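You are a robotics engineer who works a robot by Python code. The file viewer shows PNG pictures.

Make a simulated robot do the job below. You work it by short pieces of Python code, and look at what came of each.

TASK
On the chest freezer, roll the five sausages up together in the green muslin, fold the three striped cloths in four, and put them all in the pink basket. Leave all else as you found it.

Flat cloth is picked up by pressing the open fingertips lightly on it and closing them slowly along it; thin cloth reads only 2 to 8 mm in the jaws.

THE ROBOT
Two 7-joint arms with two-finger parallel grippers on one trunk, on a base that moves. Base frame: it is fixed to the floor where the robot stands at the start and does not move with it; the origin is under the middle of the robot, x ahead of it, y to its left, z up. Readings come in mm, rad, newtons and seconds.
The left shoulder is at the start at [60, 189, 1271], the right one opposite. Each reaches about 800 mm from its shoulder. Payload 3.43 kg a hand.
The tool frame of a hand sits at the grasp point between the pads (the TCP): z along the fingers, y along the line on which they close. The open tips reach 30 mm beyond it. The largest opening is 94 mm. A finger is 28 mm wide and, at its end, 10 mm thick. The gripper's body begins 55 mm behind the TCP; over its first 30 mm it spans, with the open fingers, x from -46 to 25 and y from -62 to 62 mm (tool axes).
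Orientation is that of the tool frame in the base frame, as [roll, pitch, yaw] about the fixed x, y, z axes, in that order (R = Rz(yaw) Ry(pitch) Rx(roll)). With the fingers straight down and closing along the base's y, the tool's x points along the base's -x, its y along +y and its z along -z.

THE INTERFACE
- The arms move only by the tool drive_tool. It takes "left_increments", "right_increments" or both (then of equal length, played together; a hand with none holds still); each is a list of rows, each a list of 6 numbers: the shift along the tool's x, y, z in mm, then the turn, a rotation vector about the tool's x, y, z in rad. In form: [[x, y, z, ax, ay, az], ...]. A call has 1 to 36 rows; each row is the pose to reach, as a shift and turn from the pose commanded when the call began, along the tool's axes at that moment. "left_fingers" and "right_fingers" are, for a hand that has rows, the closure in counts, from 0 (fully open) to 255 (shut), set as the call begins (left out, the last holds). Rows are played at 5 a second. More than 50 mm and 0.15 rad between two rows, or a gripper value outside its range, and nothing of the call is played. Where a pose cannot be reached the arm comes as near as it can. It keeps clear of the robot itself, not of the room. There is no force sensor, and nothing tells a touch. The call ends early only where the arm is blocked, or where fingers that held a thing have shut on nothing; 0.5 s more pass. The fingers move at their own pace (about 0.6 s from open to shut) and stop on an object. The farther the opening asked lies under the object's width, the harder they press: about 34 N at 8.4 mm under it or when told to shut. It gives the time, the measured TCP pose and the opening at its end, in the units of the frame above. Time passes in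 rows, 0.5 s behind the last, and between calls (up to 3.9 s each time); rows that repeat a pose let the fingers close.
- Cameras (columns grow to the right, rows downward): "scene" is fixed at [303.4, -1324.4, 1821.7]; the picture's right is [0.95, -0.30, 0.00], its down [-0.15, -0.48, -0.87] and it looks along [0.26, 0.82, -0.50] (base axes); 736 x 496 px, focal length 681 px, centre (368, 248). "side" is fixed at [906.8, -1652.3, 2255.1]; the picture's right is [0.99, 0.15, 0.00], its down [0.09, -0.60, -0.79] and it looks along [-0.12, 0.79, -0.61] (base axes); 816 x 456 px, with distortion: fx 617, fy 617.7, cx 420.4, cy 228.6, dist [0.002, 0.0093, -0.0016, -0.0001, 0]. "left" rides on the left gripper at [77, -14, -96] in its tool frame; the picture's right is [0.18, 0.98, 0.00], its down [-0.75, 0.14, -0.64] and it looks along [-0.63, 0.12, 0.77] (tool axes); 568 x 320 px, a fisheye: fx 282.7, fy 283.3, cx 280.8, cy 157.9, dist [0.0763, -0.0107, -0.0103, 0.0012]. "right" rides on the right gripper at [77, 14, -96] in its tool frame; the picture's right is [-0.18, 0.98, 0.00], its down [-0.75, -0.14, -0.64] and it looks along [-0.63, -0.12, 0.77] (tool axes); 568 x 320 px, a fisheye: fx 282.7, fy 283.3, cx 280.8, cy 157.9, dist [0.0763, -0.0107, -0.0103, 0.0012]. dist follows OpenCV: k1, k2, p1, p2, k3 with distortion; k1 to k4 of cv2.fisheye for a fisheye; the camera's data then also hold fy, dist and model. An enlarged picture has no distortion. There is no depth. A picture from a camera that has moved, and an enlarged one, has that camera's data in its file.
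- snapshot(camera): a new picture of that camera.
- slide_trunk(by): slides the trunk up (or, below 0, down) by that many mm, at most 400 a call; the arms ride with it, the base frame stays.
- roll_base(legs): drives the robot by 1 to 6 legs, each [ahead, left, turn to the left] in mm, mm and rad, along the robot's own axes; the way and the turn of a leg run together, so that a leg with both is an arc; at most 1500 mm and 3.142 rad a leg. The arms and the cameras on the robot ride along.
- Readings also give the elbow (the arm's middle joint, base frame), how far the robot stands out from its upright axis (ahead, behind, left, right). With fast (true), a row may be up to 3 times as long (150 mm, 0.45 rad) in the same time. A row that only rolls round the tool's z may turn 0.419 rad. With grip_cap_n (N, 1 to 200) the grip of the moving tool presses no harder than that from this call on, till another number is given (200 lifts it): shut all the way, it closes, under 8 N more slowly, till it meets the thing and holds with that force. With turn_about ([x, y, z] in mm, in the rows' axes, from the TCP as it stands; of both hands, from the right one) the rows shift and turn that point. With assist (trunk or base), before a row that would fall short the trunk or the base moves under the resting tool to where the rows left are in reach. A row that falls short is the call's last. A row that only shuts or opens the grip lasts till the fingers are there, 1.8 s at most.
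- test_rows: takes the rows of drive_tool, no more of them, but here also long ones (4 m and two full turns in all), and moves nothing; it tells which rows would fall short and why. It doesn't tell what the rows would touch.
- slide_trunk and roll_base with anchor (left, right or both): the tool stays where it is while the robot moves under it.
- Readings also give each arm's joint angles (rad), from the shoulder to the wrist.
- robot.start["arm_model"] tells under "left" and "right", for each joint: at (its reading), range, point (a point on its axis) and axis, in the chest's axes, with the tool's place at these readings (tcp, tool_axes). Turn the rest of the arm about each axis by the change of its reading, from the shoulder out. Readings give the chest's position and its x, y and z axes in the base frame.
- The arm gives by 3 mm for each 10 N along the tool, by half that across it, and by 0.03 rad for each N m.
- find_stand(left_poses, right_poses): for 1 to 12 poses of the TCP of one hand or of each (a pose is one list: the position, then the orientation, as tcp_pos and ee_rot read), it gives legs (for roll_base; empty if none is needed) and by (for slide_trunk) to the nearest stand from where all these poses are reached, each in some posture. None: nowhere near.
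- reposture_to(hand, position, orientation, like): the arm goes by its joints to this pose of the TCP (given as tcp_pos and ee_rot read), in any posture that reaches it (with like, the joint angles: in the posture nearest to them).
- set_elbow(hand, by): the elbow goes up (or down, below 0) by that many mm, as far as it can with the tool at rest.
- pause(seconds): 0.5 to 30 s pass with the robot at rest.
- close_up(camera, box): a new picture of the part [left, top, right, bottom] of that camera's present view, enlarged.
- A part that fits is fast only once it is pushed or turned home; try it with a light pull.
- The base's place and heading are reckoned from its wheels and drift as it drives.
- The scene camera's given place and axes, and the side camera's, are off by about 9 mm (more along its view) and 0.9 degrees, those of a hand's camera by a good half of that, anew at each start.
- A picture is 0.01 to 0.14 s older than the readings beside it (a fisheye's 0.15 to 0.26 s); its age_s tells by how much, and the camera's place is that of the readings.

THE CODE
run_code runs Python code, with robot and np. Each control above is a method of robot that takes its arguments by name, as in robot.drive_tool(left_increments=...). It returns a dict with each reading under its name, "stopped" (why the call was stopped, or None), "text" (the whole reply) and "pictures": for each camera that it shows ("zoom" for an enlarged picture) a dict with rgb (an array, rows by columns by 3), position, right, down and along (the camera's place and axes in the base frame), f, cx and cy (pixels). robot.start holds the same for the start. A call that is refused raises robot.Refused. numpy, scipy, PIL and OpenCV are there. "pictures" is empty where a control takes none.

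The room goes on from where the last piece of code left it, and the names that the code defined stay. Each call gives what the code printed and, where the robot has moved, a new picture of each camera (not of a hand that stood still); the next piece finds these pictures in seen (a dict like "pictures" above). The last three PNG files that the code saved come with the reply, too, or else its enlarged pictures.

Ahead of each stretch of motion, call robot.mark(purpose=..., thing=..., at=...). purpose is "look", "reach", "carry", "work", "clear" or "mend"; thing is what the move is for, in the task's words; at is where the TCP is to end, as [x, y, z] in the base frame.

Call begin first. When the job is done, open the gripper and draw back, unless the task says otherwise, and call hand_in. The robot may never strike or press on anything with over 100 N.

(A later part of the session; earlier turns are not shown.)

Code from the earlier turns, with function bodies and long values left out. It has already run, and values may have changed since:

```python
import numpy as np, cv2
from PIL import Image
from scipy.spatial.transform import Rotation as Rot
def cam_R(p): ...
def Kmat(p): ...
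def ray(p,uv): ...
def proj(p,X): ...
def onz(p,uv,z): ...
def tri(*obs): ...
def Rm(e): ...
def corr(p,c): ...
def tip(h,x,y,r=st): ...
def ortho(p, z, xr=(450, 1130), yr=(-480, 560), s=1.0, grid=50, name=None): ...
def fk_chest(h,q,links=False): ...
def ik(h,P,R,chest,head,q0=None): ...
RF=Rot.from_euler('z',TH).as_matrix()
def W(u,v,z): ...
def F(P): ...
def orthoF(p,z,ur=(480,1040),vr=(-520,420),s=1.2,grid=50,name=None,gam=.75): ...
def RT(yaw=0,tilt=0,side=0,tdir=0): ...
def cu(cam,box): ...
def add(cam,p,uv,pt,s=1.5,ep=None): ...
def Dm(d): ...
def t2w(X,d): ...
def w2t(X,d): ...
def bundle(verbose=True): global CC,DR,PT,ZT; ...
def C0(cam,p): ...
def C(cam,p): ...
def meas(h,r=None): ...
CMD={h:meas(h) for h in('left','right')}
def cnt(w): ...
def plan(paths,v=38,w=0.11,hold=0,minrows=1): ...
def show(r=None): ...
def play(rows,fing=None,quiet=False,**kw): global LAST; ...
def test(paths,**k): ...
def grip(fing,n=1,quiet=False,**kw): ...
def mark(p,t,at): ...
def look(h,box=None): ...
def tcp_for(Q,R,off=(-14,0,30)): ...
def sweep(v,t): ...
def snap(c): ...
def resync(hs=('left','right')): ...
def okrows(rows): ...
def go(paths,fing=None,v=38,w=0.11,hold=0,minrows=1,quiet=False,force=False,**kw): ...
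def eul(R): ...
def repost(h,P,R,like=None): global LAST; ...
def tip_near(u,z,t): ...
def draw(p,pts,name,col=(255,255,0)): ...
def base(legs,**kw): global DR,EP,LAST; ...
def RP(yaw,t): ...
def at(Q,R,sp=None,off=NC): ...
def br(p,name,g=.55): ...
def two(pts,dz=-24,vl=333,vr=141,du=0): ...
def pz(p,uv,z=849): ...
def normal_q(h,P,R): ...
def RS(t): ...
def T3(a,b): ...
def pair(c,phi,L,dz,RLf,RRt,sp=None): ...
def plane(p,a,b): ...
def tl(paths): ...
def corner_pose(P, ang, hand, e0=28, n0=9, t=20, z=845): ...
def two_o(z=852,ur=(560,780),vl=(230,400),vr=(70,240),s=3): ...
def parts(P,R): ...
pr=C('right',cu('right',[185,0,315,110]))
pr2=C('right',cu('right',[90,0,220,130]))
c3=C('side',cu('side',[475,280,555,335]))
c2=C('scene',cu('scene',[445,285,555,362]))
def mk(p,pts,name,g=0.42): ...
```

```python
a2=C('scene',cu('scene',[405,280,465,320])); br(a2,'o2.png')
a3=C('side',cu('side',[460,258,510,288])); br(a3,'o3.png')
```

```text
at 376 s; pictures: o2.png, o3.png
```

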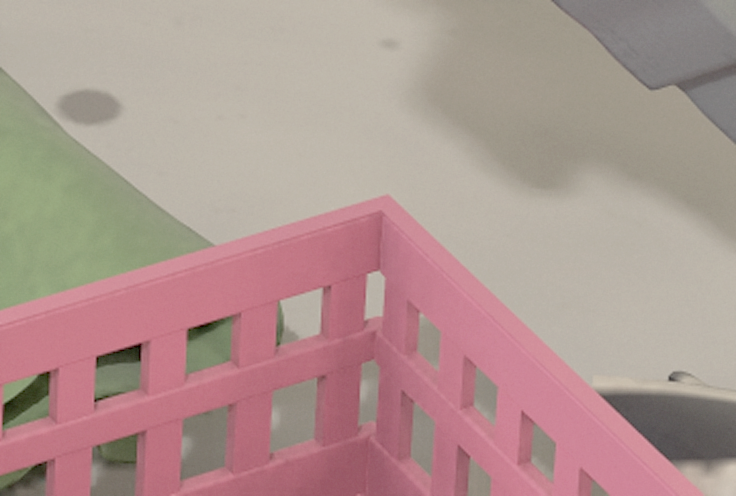

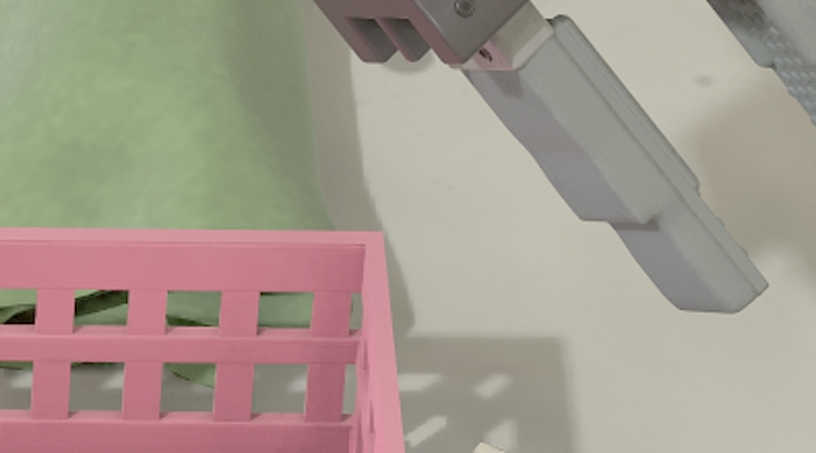

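```python
print('rim corner',T3((a2,(388,195)),(a3,(382,232))))
import itertools
def hand_pts(P,R,h='right'):
    M=RF.T@R; s=1 if h=='right' else -1
    al=np.array([-0.63,-0.12*s,0.77]); rt=np.array([-0.18*s,0.98,0]); dn=np.array([-0.75,-0.14*s,-0.64])
    c=np.array([77,14*s,-96.]); g=np.linspace(-1,1,5)
    cam=[c+rt*20*a+dn*20*b+al*(-18+20*k) for a in g for b in g for k in g]
    body=[np.array([x,y,z]) for x in np.linspace(-46,27,6) for y in np.linspace(-62,62,9) for z in np.linspace(-125,-55,8)]
    return P+np.array(cam)@M.T, P+np.array(body)@M.T
def dbox(X,lo,hi): return np.linalg.norm(np.maximum(0,np.maximum(np.array(lo)-X,X-np.array(hi))),axis=1).min()
for yaw_,t_,d_,tc in [(-38,41,-24,(964,-283,871)),(-42,41,-22,(964,-283,871)),(-46,41,-24,(964,-283,871)),(-44,40,-22,(963,-282,871))]:
    RK2=RT(yaw_,t_,tdir=d_); M=RF.T@RK2; P=np.array(tc,float)-M[:,2]*30
    cam_,bd=hand_pts(P,RK2)
    print(yaw_,t_,d_,'cam-basket %.0f cam-roll %.0f body-basket %.0f'%(dbox(cam_,(522,-468,848),(844,-246,917)),dbox(cam_,(761,-222,848),(840,42,890)),dbox(bd,(522,-468,848),(844,-246,917))),'cam low',cam_[np.argmin(cam_[:,2])].round())
    tl({'right':[(P-M[:,2]*40,RK2),(P,RK2)]})
```

```text
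rim corner (array([ 841.5, -247.9,  916.5]), [0.1, 0.1])
-38 41 -24 cam-basket 30 cam-roll 5 body-basket 9 cam low [ 842. -207.  895.]
every row is in reach
-42 41 -22 cam-basket 32 cam-roll 8 body-basket 6 cam low [ 844. -203.  896.]
every row is in reach
-46 41 -24 cam-basket 37 cam-roll 10 body-basket 5 cam low [ 849. -196.  897.]
every row is in reach
-44 40 -22 cam-basket 35 cam-roll 11 body-basket 6 cam low [ 846. -200.  900.]
every row is in reach
at 376 s; pictures: scene, side
```

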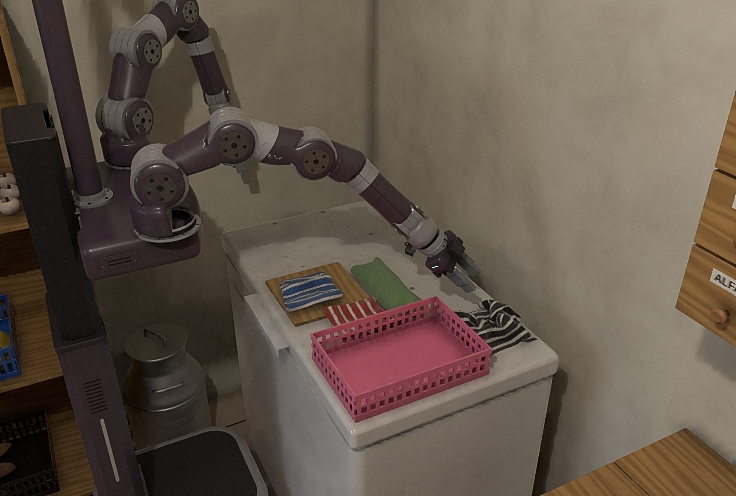

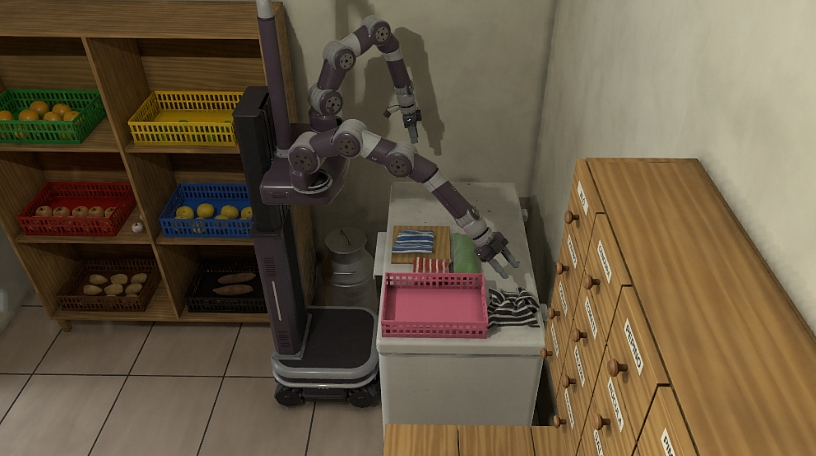

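```python
def reach(h,ws):
    P0,R0=CMD[h]; rows=[]
    for w_ in ws:
        P=W(*w_[0]); rows.append(list(R0.T@(P-P0))+list(Rot.from_matrix(R0.T@w_[1]).as_rotvec()))
    return 'every row' in robot.test_rows(**{h+'_increments':np.round(rows,4).tolist()})['text'][:60]
res=[]
for yaw_ in (-30,-36,-42):
  for t_ in (38,39,40,42):
    for d_ in (-20,-26,-32,-38):
        RK2=RT(yaw_,t_,tdir=d_); M=RF.T@RK2; P=np.array((963,-281,873.))-M[:,2]*30
        cam_,bd=hand_pts(P,RK2)
        res.append((min(dbox(cam_,(761,-222,848),(838,42,884)),dbox(bd,(522,-468,848),(842,-247,917)),dbox(cam_,(522,-468,848),(842,-247,917))),yaw_,t_,d_,P,RK2,M))
res.sort(key=lambda x:-x[0]); n_=0
for r_ in res:
    if reach('right',[(r_[4]-r_[6][:,2]*40,r_[5]),(r_[4]+r_[6][:,2]*3,r_[5])]):
        print(np.round(r_[0]),r_[1:4]); n_+=1
        if n_>4: break
```

```text
17.0 (-30, 39, -20)
15.0 (-36, 40, -26)
14.0 (-30, 40, -20)
14.0 (-36, 39, -20)
14.0 (-30, 40, -26)
at 376 s; pictures: scene, side
```

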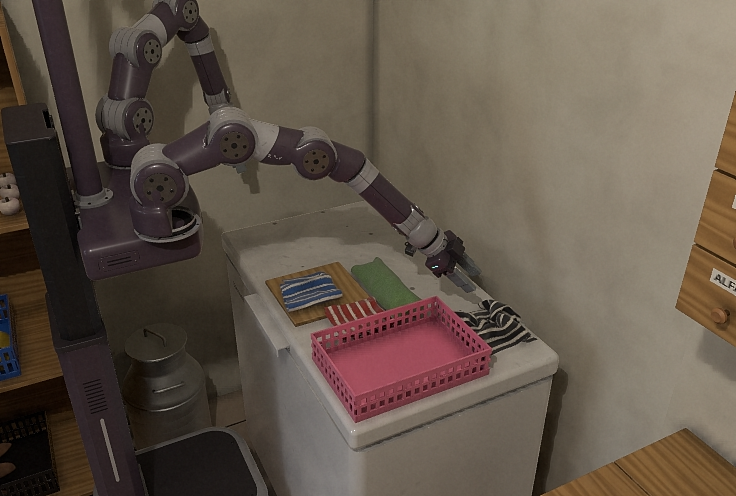

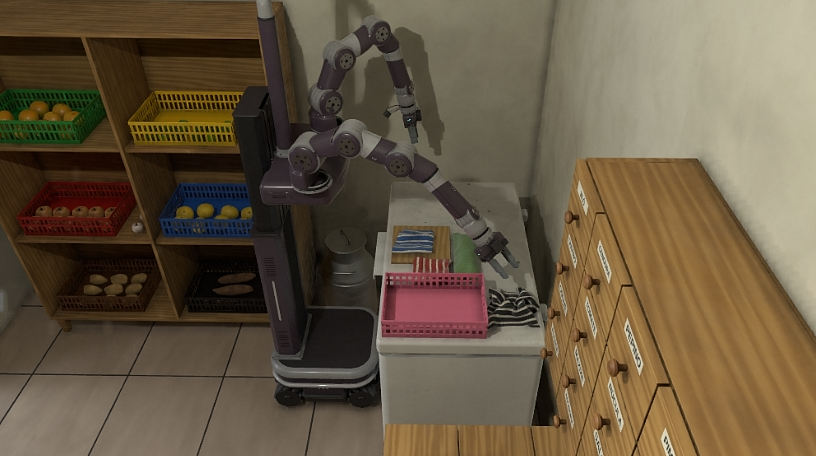

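```python
RK=RT(-37,40,tdir=-25); Mk=RF.T@RK; zt=Mk[:,2]; PK=np.array((965,-282,869.5))-zt*30
cam_,bd=hand_pts(PK,RK); print(dbox(cam_,(761,-222,848),(838,42,884)),dbox(bd,(522,-468,848),(842,-247,917)))
mark('reach','black striped cloth',PK)
go({'right':[(PK-zt*42+[0,0,6],RK,18),(PK,RK,10)]},fing={'right':34})
pr=C('right',cu('right',[170,20,390,190])); br(pr,'o1.png',0.42)
c3=C('side',cu('side',[465,255,555,325])); br(c3,'o3.png',0.5)
```

```text
12.168895737942313 13.649049131389072
left F [ 599.1  469.7 1031.7] cmd-err [ 0.5 -0.3 -0.3] rot [-0.004, 0.002, 0.001] w 33.9 q [0.63, 0.5, 0.43, 1.91, 0.58, 0.19, -1.2]
right F [ 946.5 -273.7  892.4] cmd-err [-1.   0.1 -0.1] rot [0.002, -0.001, 0.002] w 33.9 q [0.2, 1.88, -0.05, 0.26, -0.39, 0.39, 0.75]
t 378.9 stopped None chest z 1276.5
at 379 s; pictures: scene, right, side, o1.png, o3.png
```

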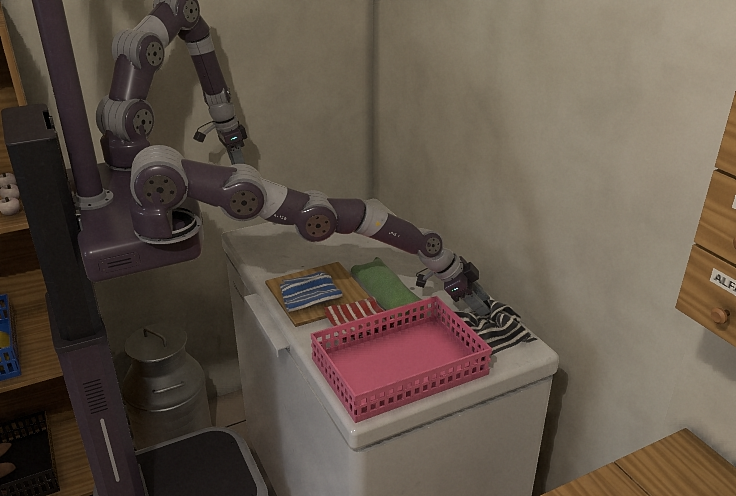

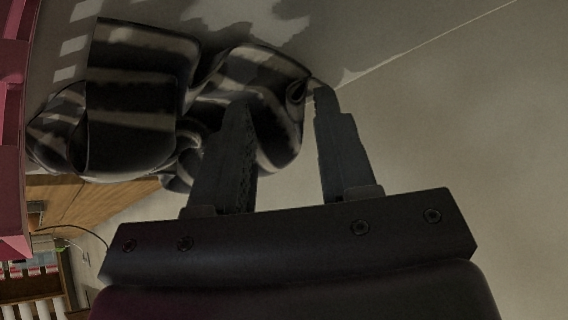

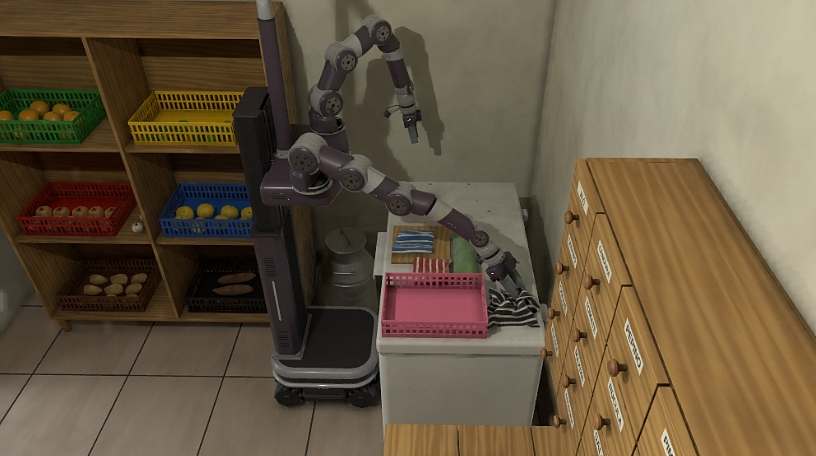

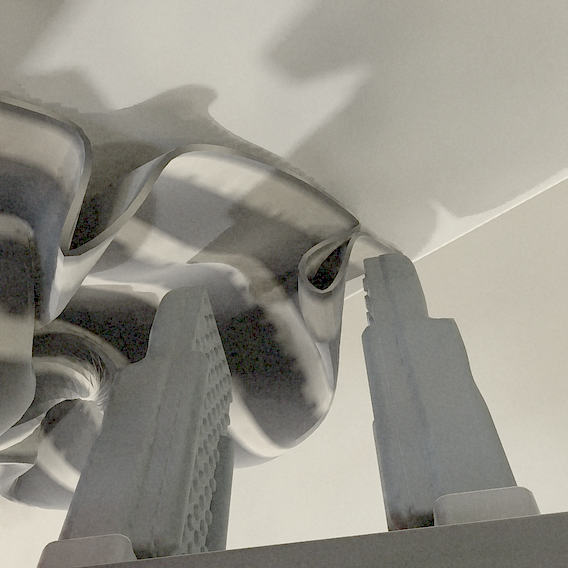

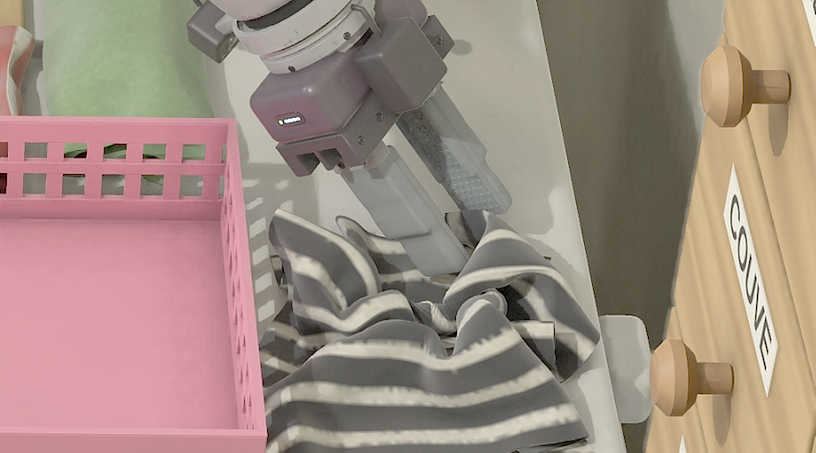

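```python
go({'right':[(PK,RK)]},fing={'right':0},grip_cap_n=26,hold=3)
pr=C('right',cu('right',[170,20,390,190])); br(pr,'o1.png',0.42)
pr_=[(PK-zt*20+[0,0,40],RK,16),(np.array([915,-250,1050.]),RT(-32,42,tdir=-18),28),(np.array([880,-200,1170.]),RT(-20,42,tdir=-10),28),(np.array([780,-40,1235.]),RT(8,34,tdir=8),34),at(np.array([665,160,1200.]),RT(36,24,tdir=34),36),at(np.array([570,290,1182.]),RT(55,22,tdir=50),26)]
pw=(np.array([545,490,1060.]),RP(0,8))
pl_=[(np.array([599,470,1032.]),RP(0,10))]*3+[(np.array([570,482,1048.]),RP(0,9)),pw,pw]
test({'left':pl_,'right':pr_},w=0.1)
```

```text
left F [ 599.1  469.8 1031.7] cmd-err [ 0.5 -0.2 -0.3] rot [-0.004, 0.002, 0.001] w 33.9 q [0.63, 0.5, 0.43, 1.91, 0.58, 0.19, -1.2]
right F [ 947.  -273.3  892.7] cmd-err [-0.5  0.6  0.2] rot [0.001, 0.003, 0.001] w 2.6 q [0.2, 1.9, -0.1, 0.29, -0.39, 0.4, 0.74]
t 381.0 stopped None chest z 1276.5
32 rows: every row is in reach
at 381 s; pictures: scene, right, side, o1.png
```

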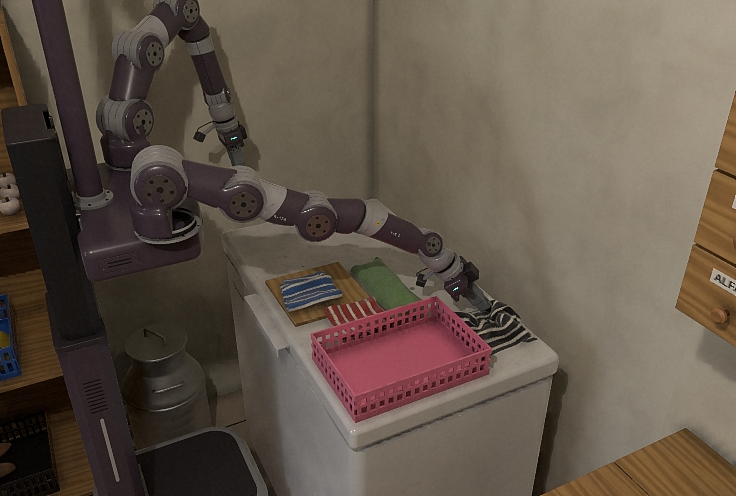

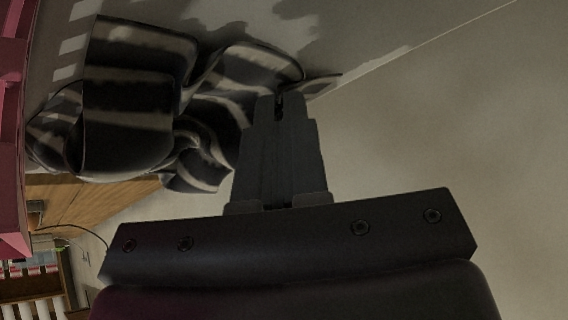

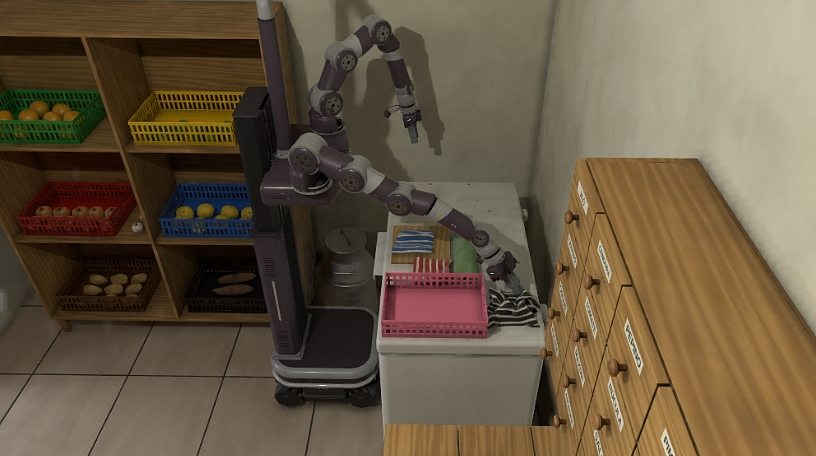

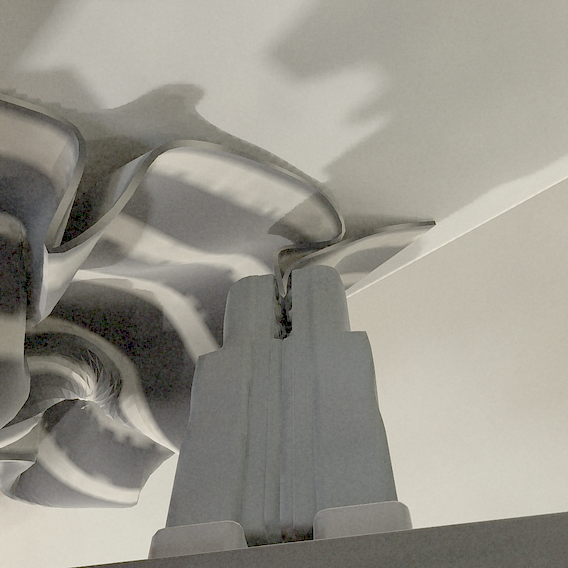

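```python
mark('carry','black striped cloth',pr_[-1][0])
go({'left':pl_,'right':pr_},w=0.1,grip_cap_n=32,hold=2)
c2=C('scene',cu('scene',[190,110,370,270])); br(c2,'o2.png',0.5)
c3=C('side',cu('side',[350,100,490,225])); br(c3,'o3.png',0.5)
```

```text
left F [ 545.4  490.  1059.5] cmd-err [ 0.4  0.  -0.5] rot [-0.002, 0.002, 0.001] w 33.9 q [0.76, 0.4, 0.39, 2.04, 0.43, 0.23, -1.18]
right F [ 569.4  292.2 1215.7] cmd-err [-0.8  0.1  0.7] rot [-0.004, -0.002, -0.003] w 2.6 q [-0.98, 0.26, 0.42, 1.5, -0.08, 0.58, 0.08]
t 387.8 stopped None chest z 1276.5
at 388 s; pictures: scene, right, left, side, o2.png, o3.png
```

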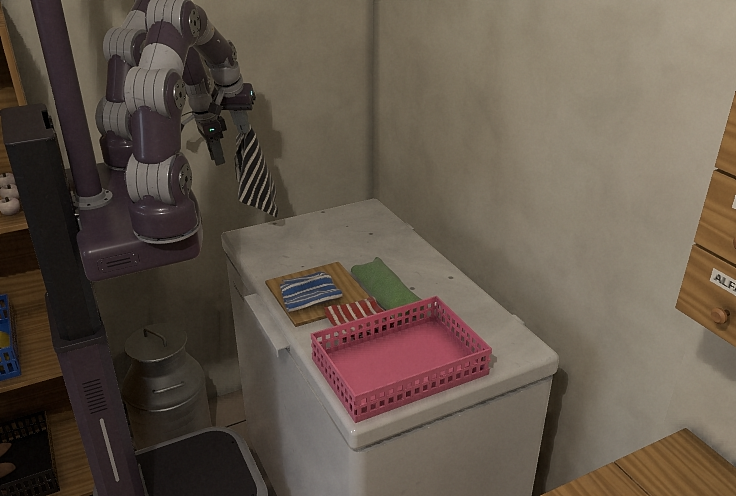

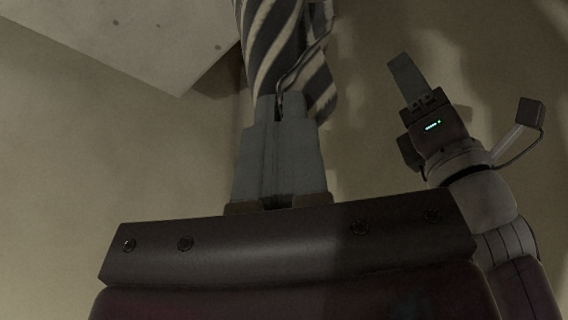

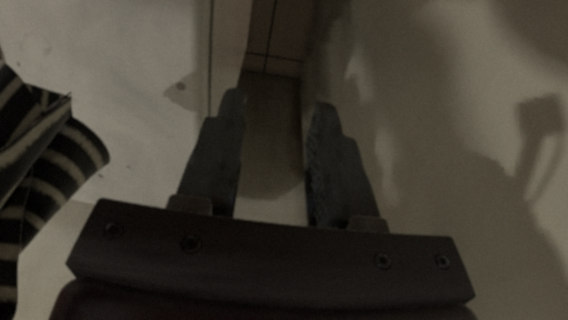

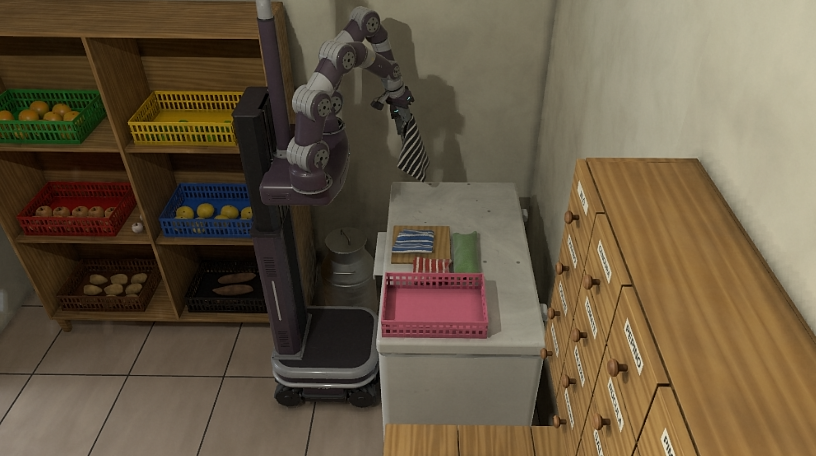

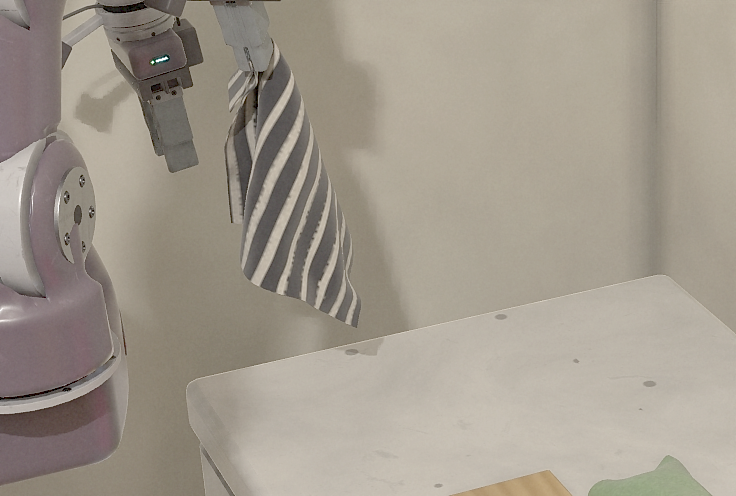

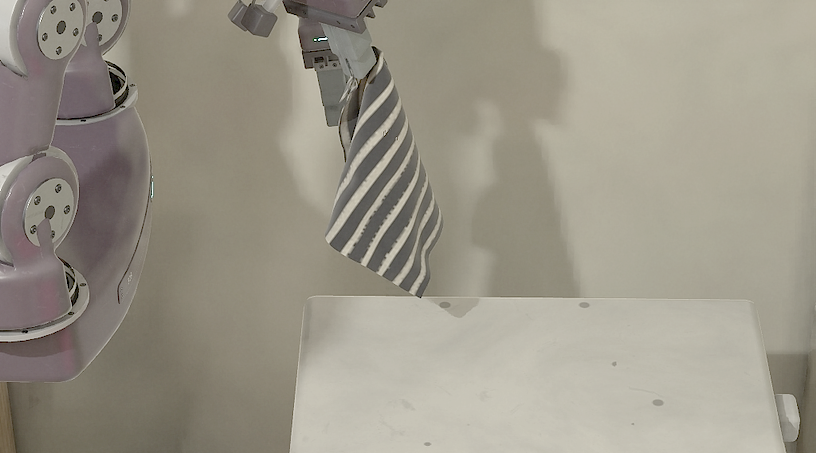

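```python
c2=C('scene',cu('scene',[190,120,330,240])); br(c2,'o2.png',0.45)
c3=C('side',cu('side',[360,110,470,195])); br(c3,'o3.png',0.45)
pl=C('left',cu('left',[0,20,200,280])); br(pl,'o1.png',0.4)
```

```text
at 392 s; pictures: o2.png, o3.png, o1.png
```

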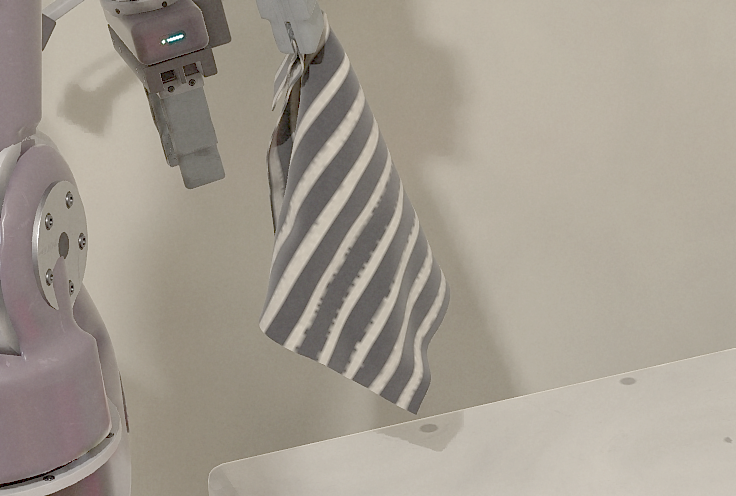

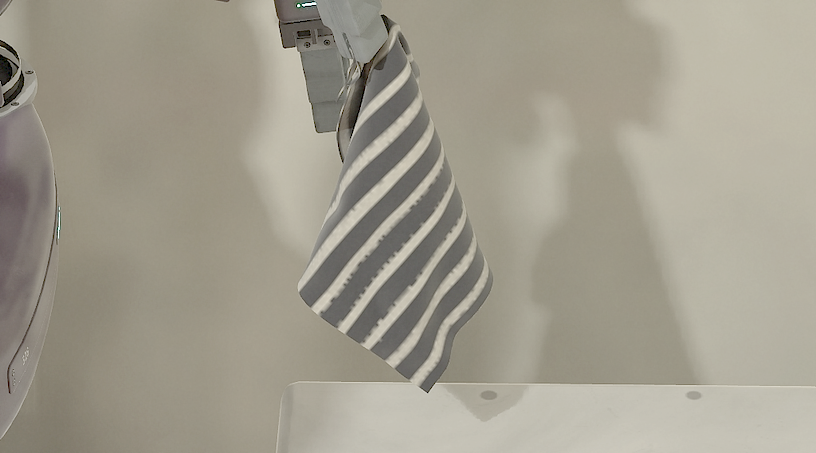

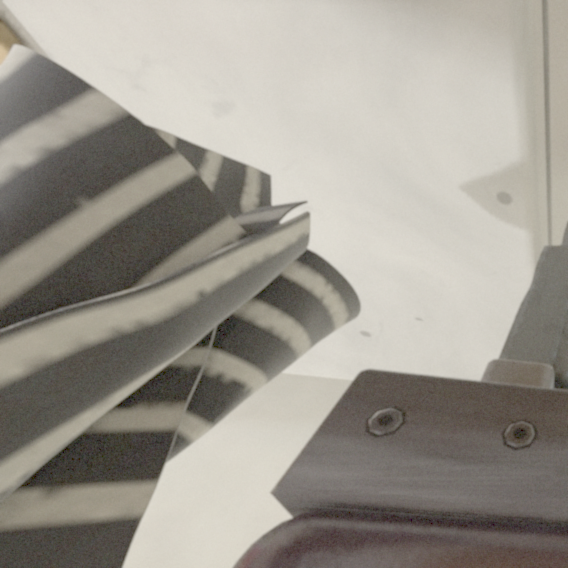

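```python
print('Lfold',T3((c2,(260,326)),(c3,(298,290))),T3((c2,(260,326)),(pl,(17,45))))
print('A',T3((c2,(417,415)),(c3,(428,392))),T3((c3,(428,392)),(pl,(272,175))))
print('Rfold',T3((c2,(450,295)),(c3,(493,282))),T3((c3,(493,282)),(pl,(360,305))))
for y_ in (235,250,265): print('B',y_,T3((c2,(275,y_)),(pl,(308,205))))
pr=C('right',cu('right',[215,0,355,140])); br(pr,'o1.png',0.4)
pl2=C('left',cu('left',[20,70,120,170])); br(pl2,'o2.png',0.4)
s2=C('scene',cu('scene',[222,122,282,202])); br(s2,'o3.png',0.42)
```

```text
Lfold (array([ 528.2,  286. , 1000.4]), [1.7, 1.7]) (array([ 528.1,  284.9, 1003.3]), [1.0, 1.0])
A (array([622.9, 268.8, 922. ]), [0.5, 0.5]) (array([623.3, 264.8, 925.4]), [0.5, 0.5])
Rfold (array([670.6, 325.5, 979.1]), [2.8, 2.8]) (array([669.6, 327.3, 980.9]), [0.3, 0.3])
B 235 (array([ 562.9,  366.9, 1023.9]), [3.5, 3.5])
B 250 (array([ 563.5,  362.8, 1017.5]), [0.3, 0.3])
B 265 (array([ 564.2,  358.6, 1011. ]), [4.0, 4.0])
at 392 s; pictures: o1.png, o2.png, o3.png
```

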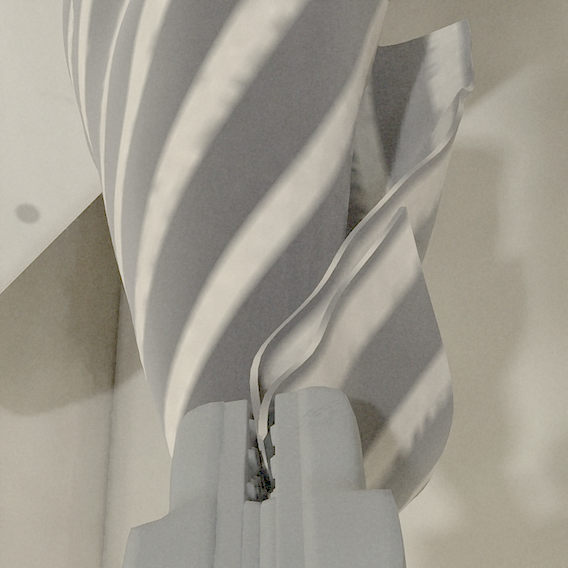

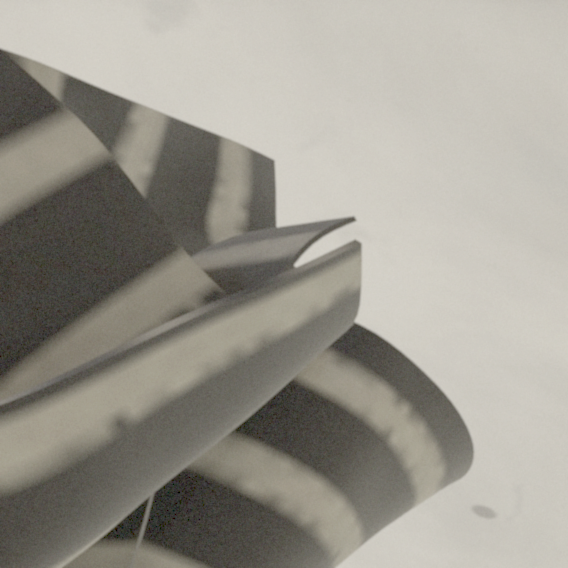

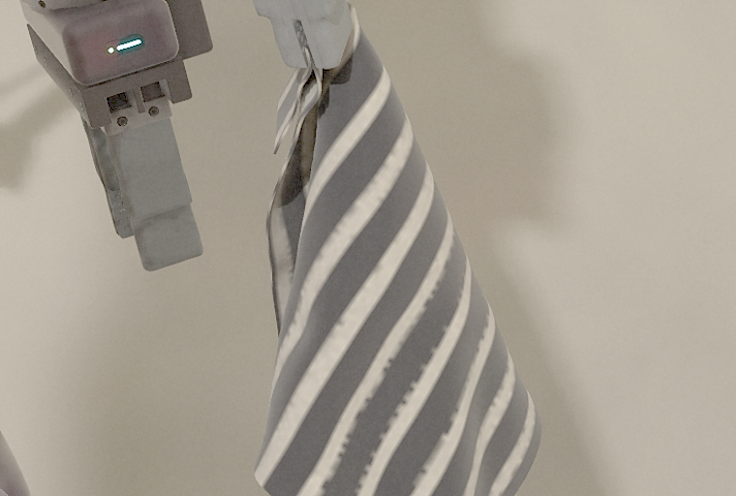

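```python
for a_ in [(468,20),(472,88),(380,45)]:
    for b_ in [(355,218),(360,243),(358,320),(220,290)]:
        print(a_,b_,T3((pr,a_),(pl2,b_)))
print('C',T3((pr,(405,208)),(s2,(275,153))))
pl3=snap('left'); mk(pl3,[(570,290,1185),(563,363,1017),(528,286,1000),(623,267,922),(670,326,980)],'o1.png',0.4)
im=Image.open('o1.png').crop((0,0,284,320)).resize((852,960)); im.save('o1.png')
print(F(pl3['position']))
```

```text
(468, 20) (355, 218) (array([ 561.5,  363.4, 1017.6]), [0.3, 0.3])
(468, 20) (360, 243) (array([ 563. ,  363.6, 1019.3]), [2.3, 2.3])
(468, 20) (358, 320) (array([ 566.3,  363.2, 1026.8]), [8.2, 8.2])
(468, 20) (220, 290) (array([ 559.7,  354.3, 1036.6]), [3.6, 3.6])
(472, 88) (355, 218) (array([ 562.6,  370.3, 1026. ]), [6.3, 6.3])
(472, 88) (360, 243) (array([ 564.1,  370.5, 1027.3]), [4.4, 4.4])
(472, 88) (358, 320) (array([ 567.7,  369.9, 1033.7]), [1.4, 1.4])
(472, 88) (220, 290) (array([ 560.9,  361.2, 1043.3]), [2.7, 2.7])
(380, 45) (355, 218) (array([ 578. ,  353.7, 1008.1]), [6.5, 6.5])
(380, 45) (360, 243) (array([ 579.7,  353.9, 1009.7]), [4.3, 4.3])
(380, 45) (358, 320) (array([ 583.5,  353.6, 1017.4]), [2.3, 2.3])
(380, 45) (220, 290) (array([ 575. ,  344.4, 1029.1]), [2.4, 2.4])
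C (array([ 556.9,  312.3, 1136.8]), [1.3, 1.3])
[ 455.8  479.2 1142.7]
at 392 s; pictures: o1.png
```

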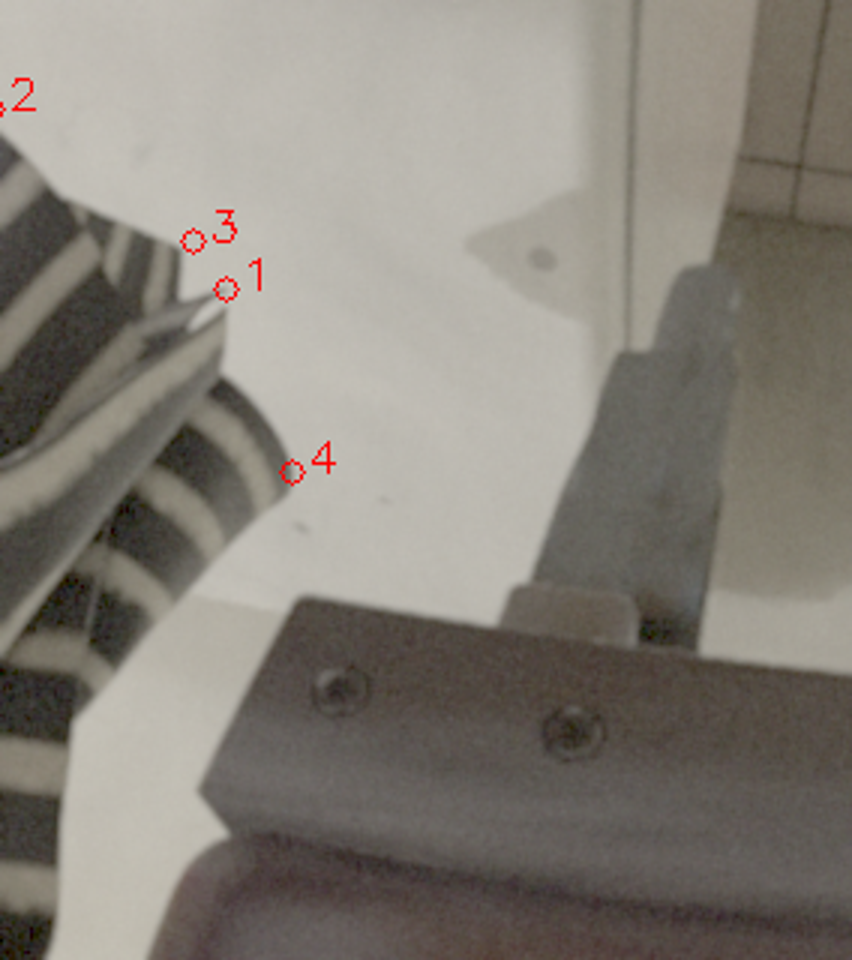

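```python
rot_=[at(np.array([572,282,1168.]),RT(115,17,tdir=50)),at(np.array([572,272,1135.]),RT(174,14,tdir=50))]
lay_=[at(np.array([574,268,1110.]),RT(174,14,tdir=50),14),at(np.array([600,250,1098.]),RT(174,14,tdir=48),18),at(np.array([645,218,1075.]),RT(174,15,tdir=42),22),at(np.array([705,176,1010.]),RT(174,16,tdir=35),28),at(np.array([760,137,940.]),RT(174,18,tdir=28),28),at(np.array([810,102,880.]),RT(174,22,tdir=22),26)]
tl({'right':rot_+lay_})
mark('work','black striped cloth',lay_[-1][0])
go({'right':rot_},w=0.12,hold=3)
c2=C('scene',cu('scene',[190,130,340,260])); br(c2,'o2.png',0.45)
c3=C('side',cu('side',[360,120,470,205])); br(c3,'o3.png',0.45)
pl=C('left',cu('left',[0,0,220,260])); br(pl,'o1.png',0.4)
```

```text
every row is in reach
left F [ 545.3  490.1 1059.4] cmd-err [ 0.3  0.1 -0.6] rot [-0.002, 0.002, 0.001] w 33.9 q [0.76, 0.4, 0.39, 2.04, 0.43, 0.23, -1.18]
right F [ 553.2  268.4 1162.5] cmd-err [-0.3  0.4  0.3] rot [-0.001, 0.003, -0.004] w 2.2 q [-0.96, 0.32, 0.44, 1.55, -0.04, 0.59, -2.04]
t 396.7 stopped None chest z 1276.5
at 397 s; pictures: scene, right, side, o2.png, o3.png, o1.png
```

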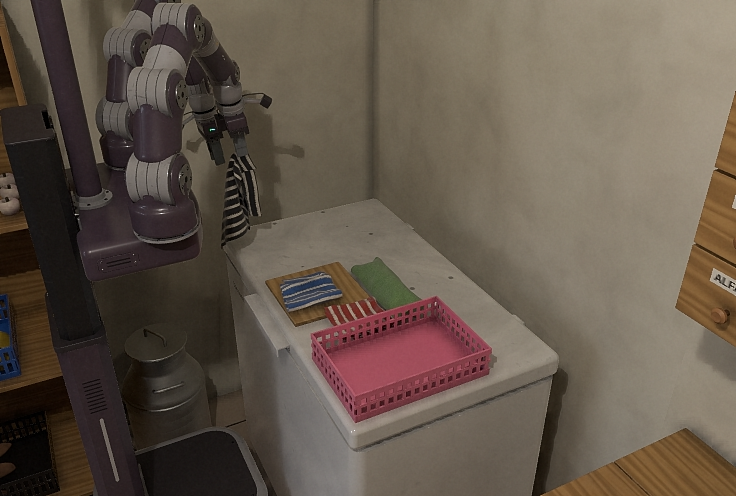

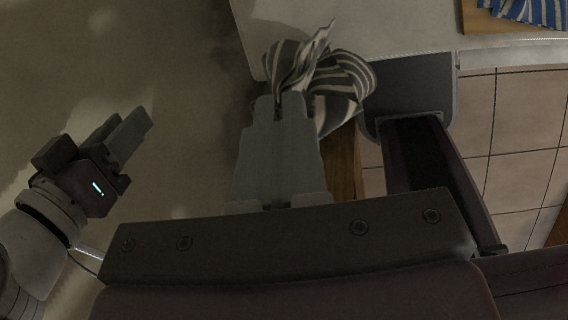

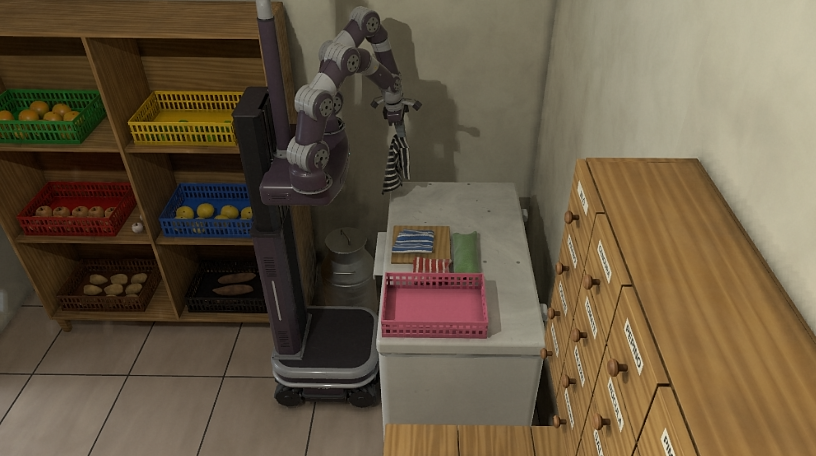

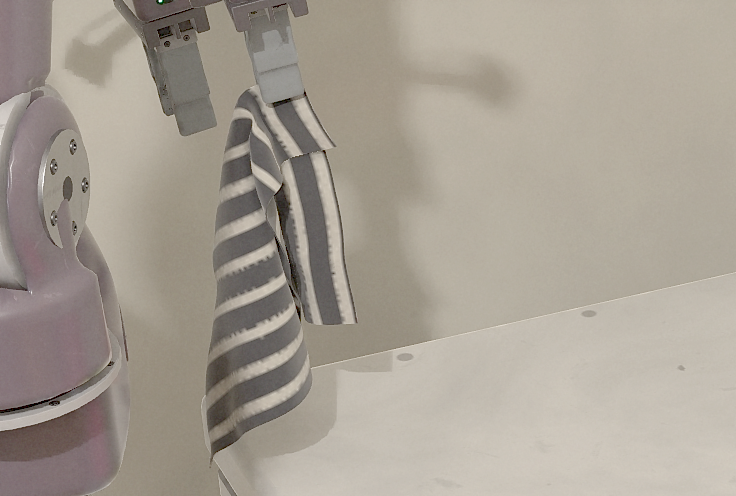

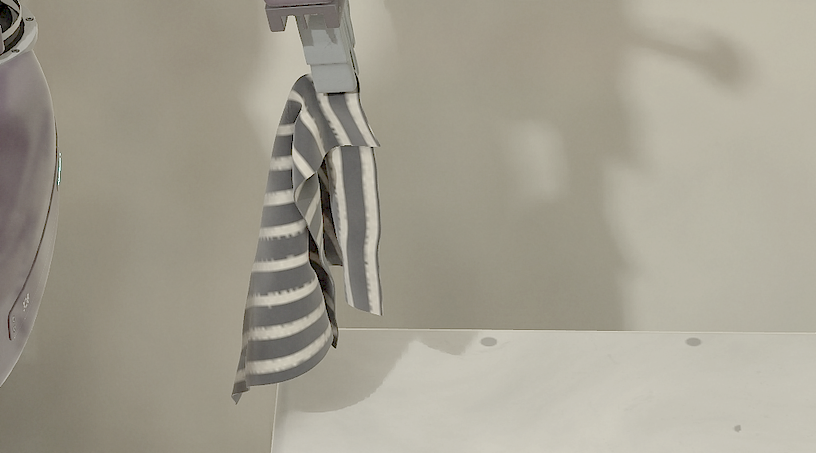

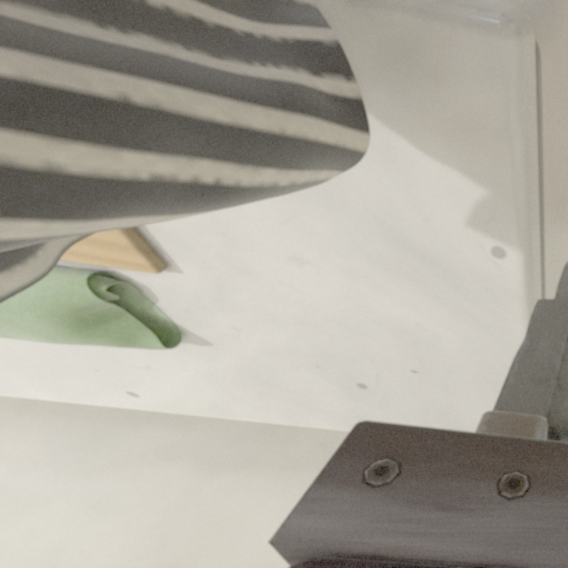

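```python
c2=C('scene',cu('scene',[190,140,310,260])); br(c2,'o2.png',0.42)
c3=C('side',cu('side',[355,125,445,205])); br(c3,'o3.png',0.42)
pr=C('right',cu('right',[240,5,400,150])); br(pr,'o1.png',0.4)
```

```text
at 399 s; pictures: o2.png, o3.png, o1.png
```

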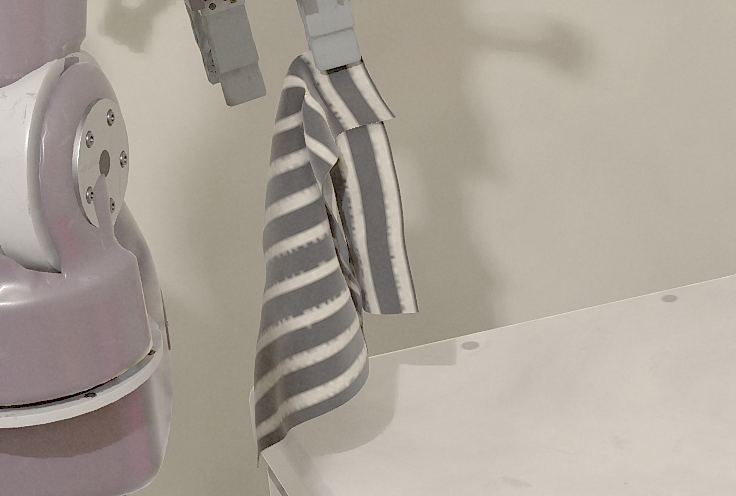

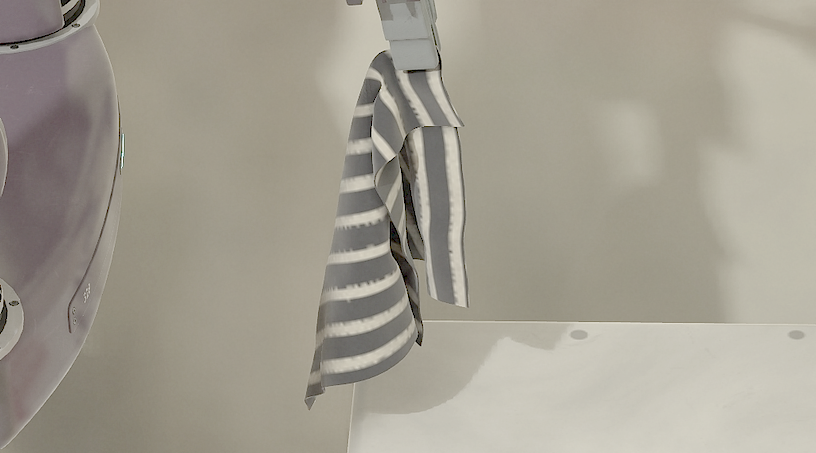

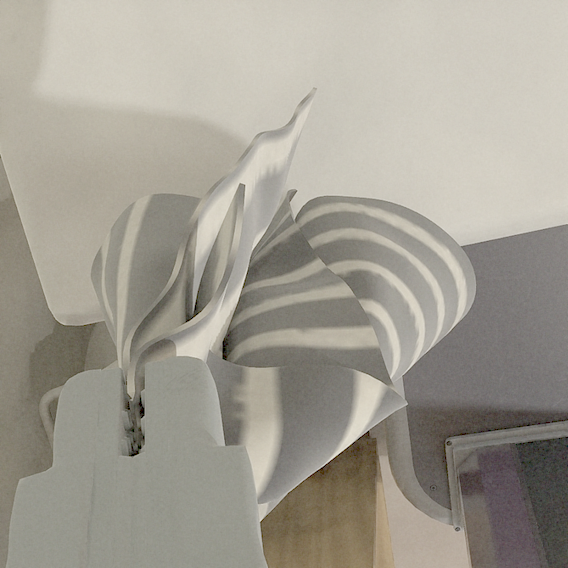

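```python
print('B',T3((c2,(419,312)),(c3,(468,307))),T3((c2,(419,312)),(pr,(315,88))))
print('Bin',T3((c2,(366,312)),(c3,(430,296))))
print('A',T3((c2,(257,468)),(c3,(309,409))))
print('C',T3((c2,(395,119)),(c3,(464,127))))
print('D',T3((c3,(420,347)),(pr,(293,190))))
print('Rfold',T3((c2,(345,400)),(c3,(370,376))),T3((c3,(340,385)),(pr,(472,275))))
print('Lfold',T3((c3,(420,260)),(pr,(160,194))),pz(pr,(160,194),950),pz(pr,(93,270),950))
```

```text
B (array([591.7, 251.8, 952.8]), [0.4, 0.4]) (array([590. , 249.8, 953.9]), [1.2, 1.2])
Bin (array([564.4, 279.4, 945.1]), [0.9, 0.9])
A (array([477.9, 275.9, 850.7]), [0.4, 0.4])
C (array([ 590.3,  261.6, 1087.7]), [0.4, 0.4])
D (array([555.8, 266.5, 910.9]), [1.8, 1.8])
Rfold (array([525.8, 213.6, 921.8]), [0.1, 0.1]) (array([508.4, 207.7, 917.2]), [2.8, 2.8])
Lfold (array([563.6, 305.7, 955.4]), [6.8, 6.8]) [569.7 306.5 950. ] [550.1 337.5 950. ]
at 399 s; pictures: none, as the robot has not moved
```

```python
go({'right':[at(np.array([578,272,1165.]),RT(160,15,tdir=50),20),at(np.array([590,268,1160.]),RT(122,16,tdir=48))]},w=0.1,hold=4)
c2=C('scene',cu('scene',[190,130,330,260])); br(c2,'o2.png',0.42)
c3=C('side',cu('side',[360,118,465,205])); br(c3,'o3.png',0.42)
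pr=C('right',cu('right',[190,0,380,150])); br(pr,'o1.png',0.4)
```

```text
left F [ 545.4  490.2 1059.4] cmd-err [ 0.4  0.2 -0.6] rot [-0.002, 0.002, 0.001] w 33.9 q [0.76, 0.4, 0.39, 2.04, 0.43, 0.23, -1.18]
right F [ 576.5  273.9 1190.3] cmd-err [-0.5  0.3  0.4] rot [0.002, -0.002, 0.002] w 2.2 q [-0.93, 0.32, 0.41, 1.49, -0.04, 0.64, -1.17]
t 401.9 stopped None chest z 1276.5
at 402 s; pictures: scene, right, side, o2.png, o3.png, o1.png
```

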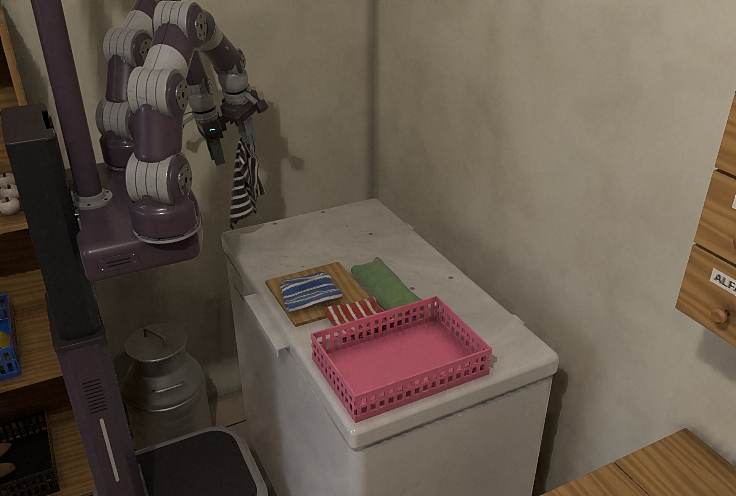

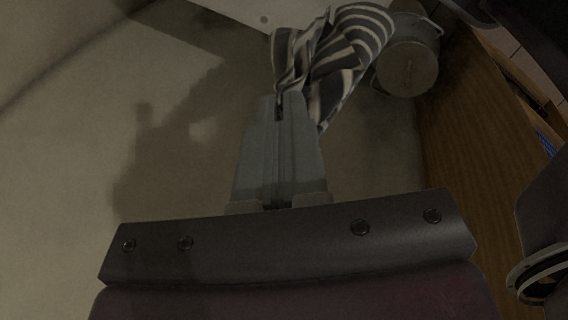

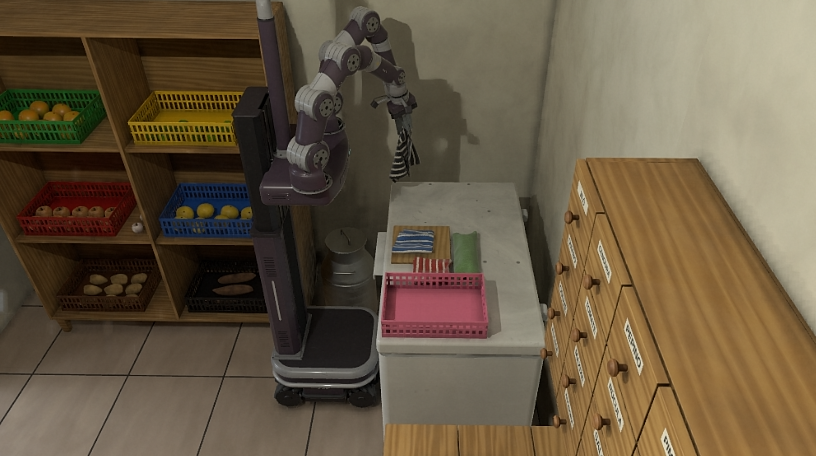

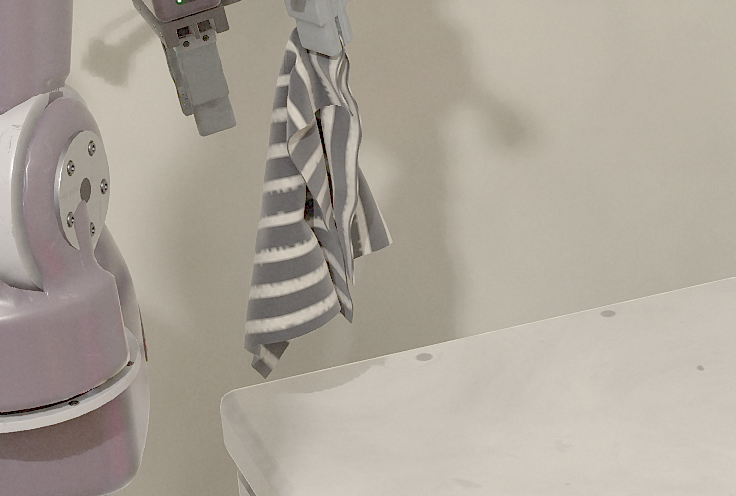

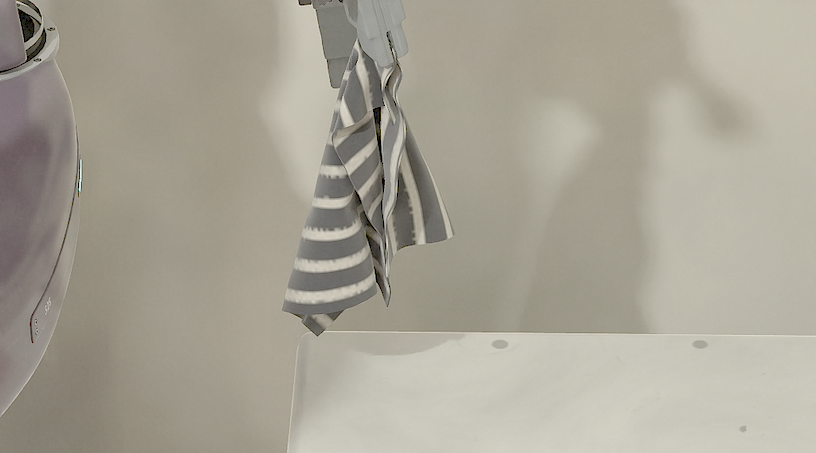

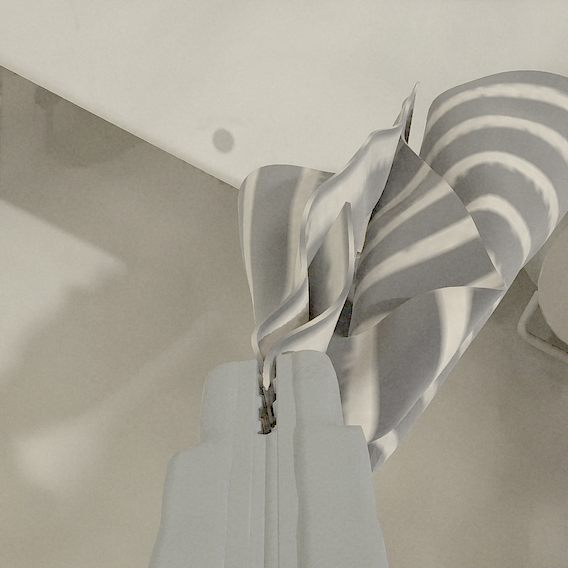

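```python
print('B',T3((c2,(353,286)),(c3,(388,278))),T3((c2,(353,286)),(pr,(416,82))))
print('A',T3((c2,(265,379)),(c3,(318,336))))
print('D',T3((c2,(351,323)),(c3,(387,307))))
print('Rfold',T3((c2,(246,345)),(c3,(283,309))))
print('Lfold',T3((c2,(391,243)),(c3,(454,236))),'valley',T3((c2,(355,257)),(c3,(398,250))))
```

```text
B (array([583.7, 273.3, 976. ]), [0.7, 0.7]) (array([581.8, 268.2, 979.4]), [0.1, 0.1])
A (array([526.9, 330.2, 886.4]), [0.4, 0.4])
D (array([582.5, 284.3, 942.2]), [0.3, 0.3])
Rfold (array([504.1, 281.6, 943.1]), [1.1, 1.1])
Lfold (array([632.3, 331.6, 975.4]), [0.7, 0.7]) valley (array([591. , 286.5, 991.8]), [0.5, 0.5])
at 402 s; pictures: none, as the robot has not moved
```

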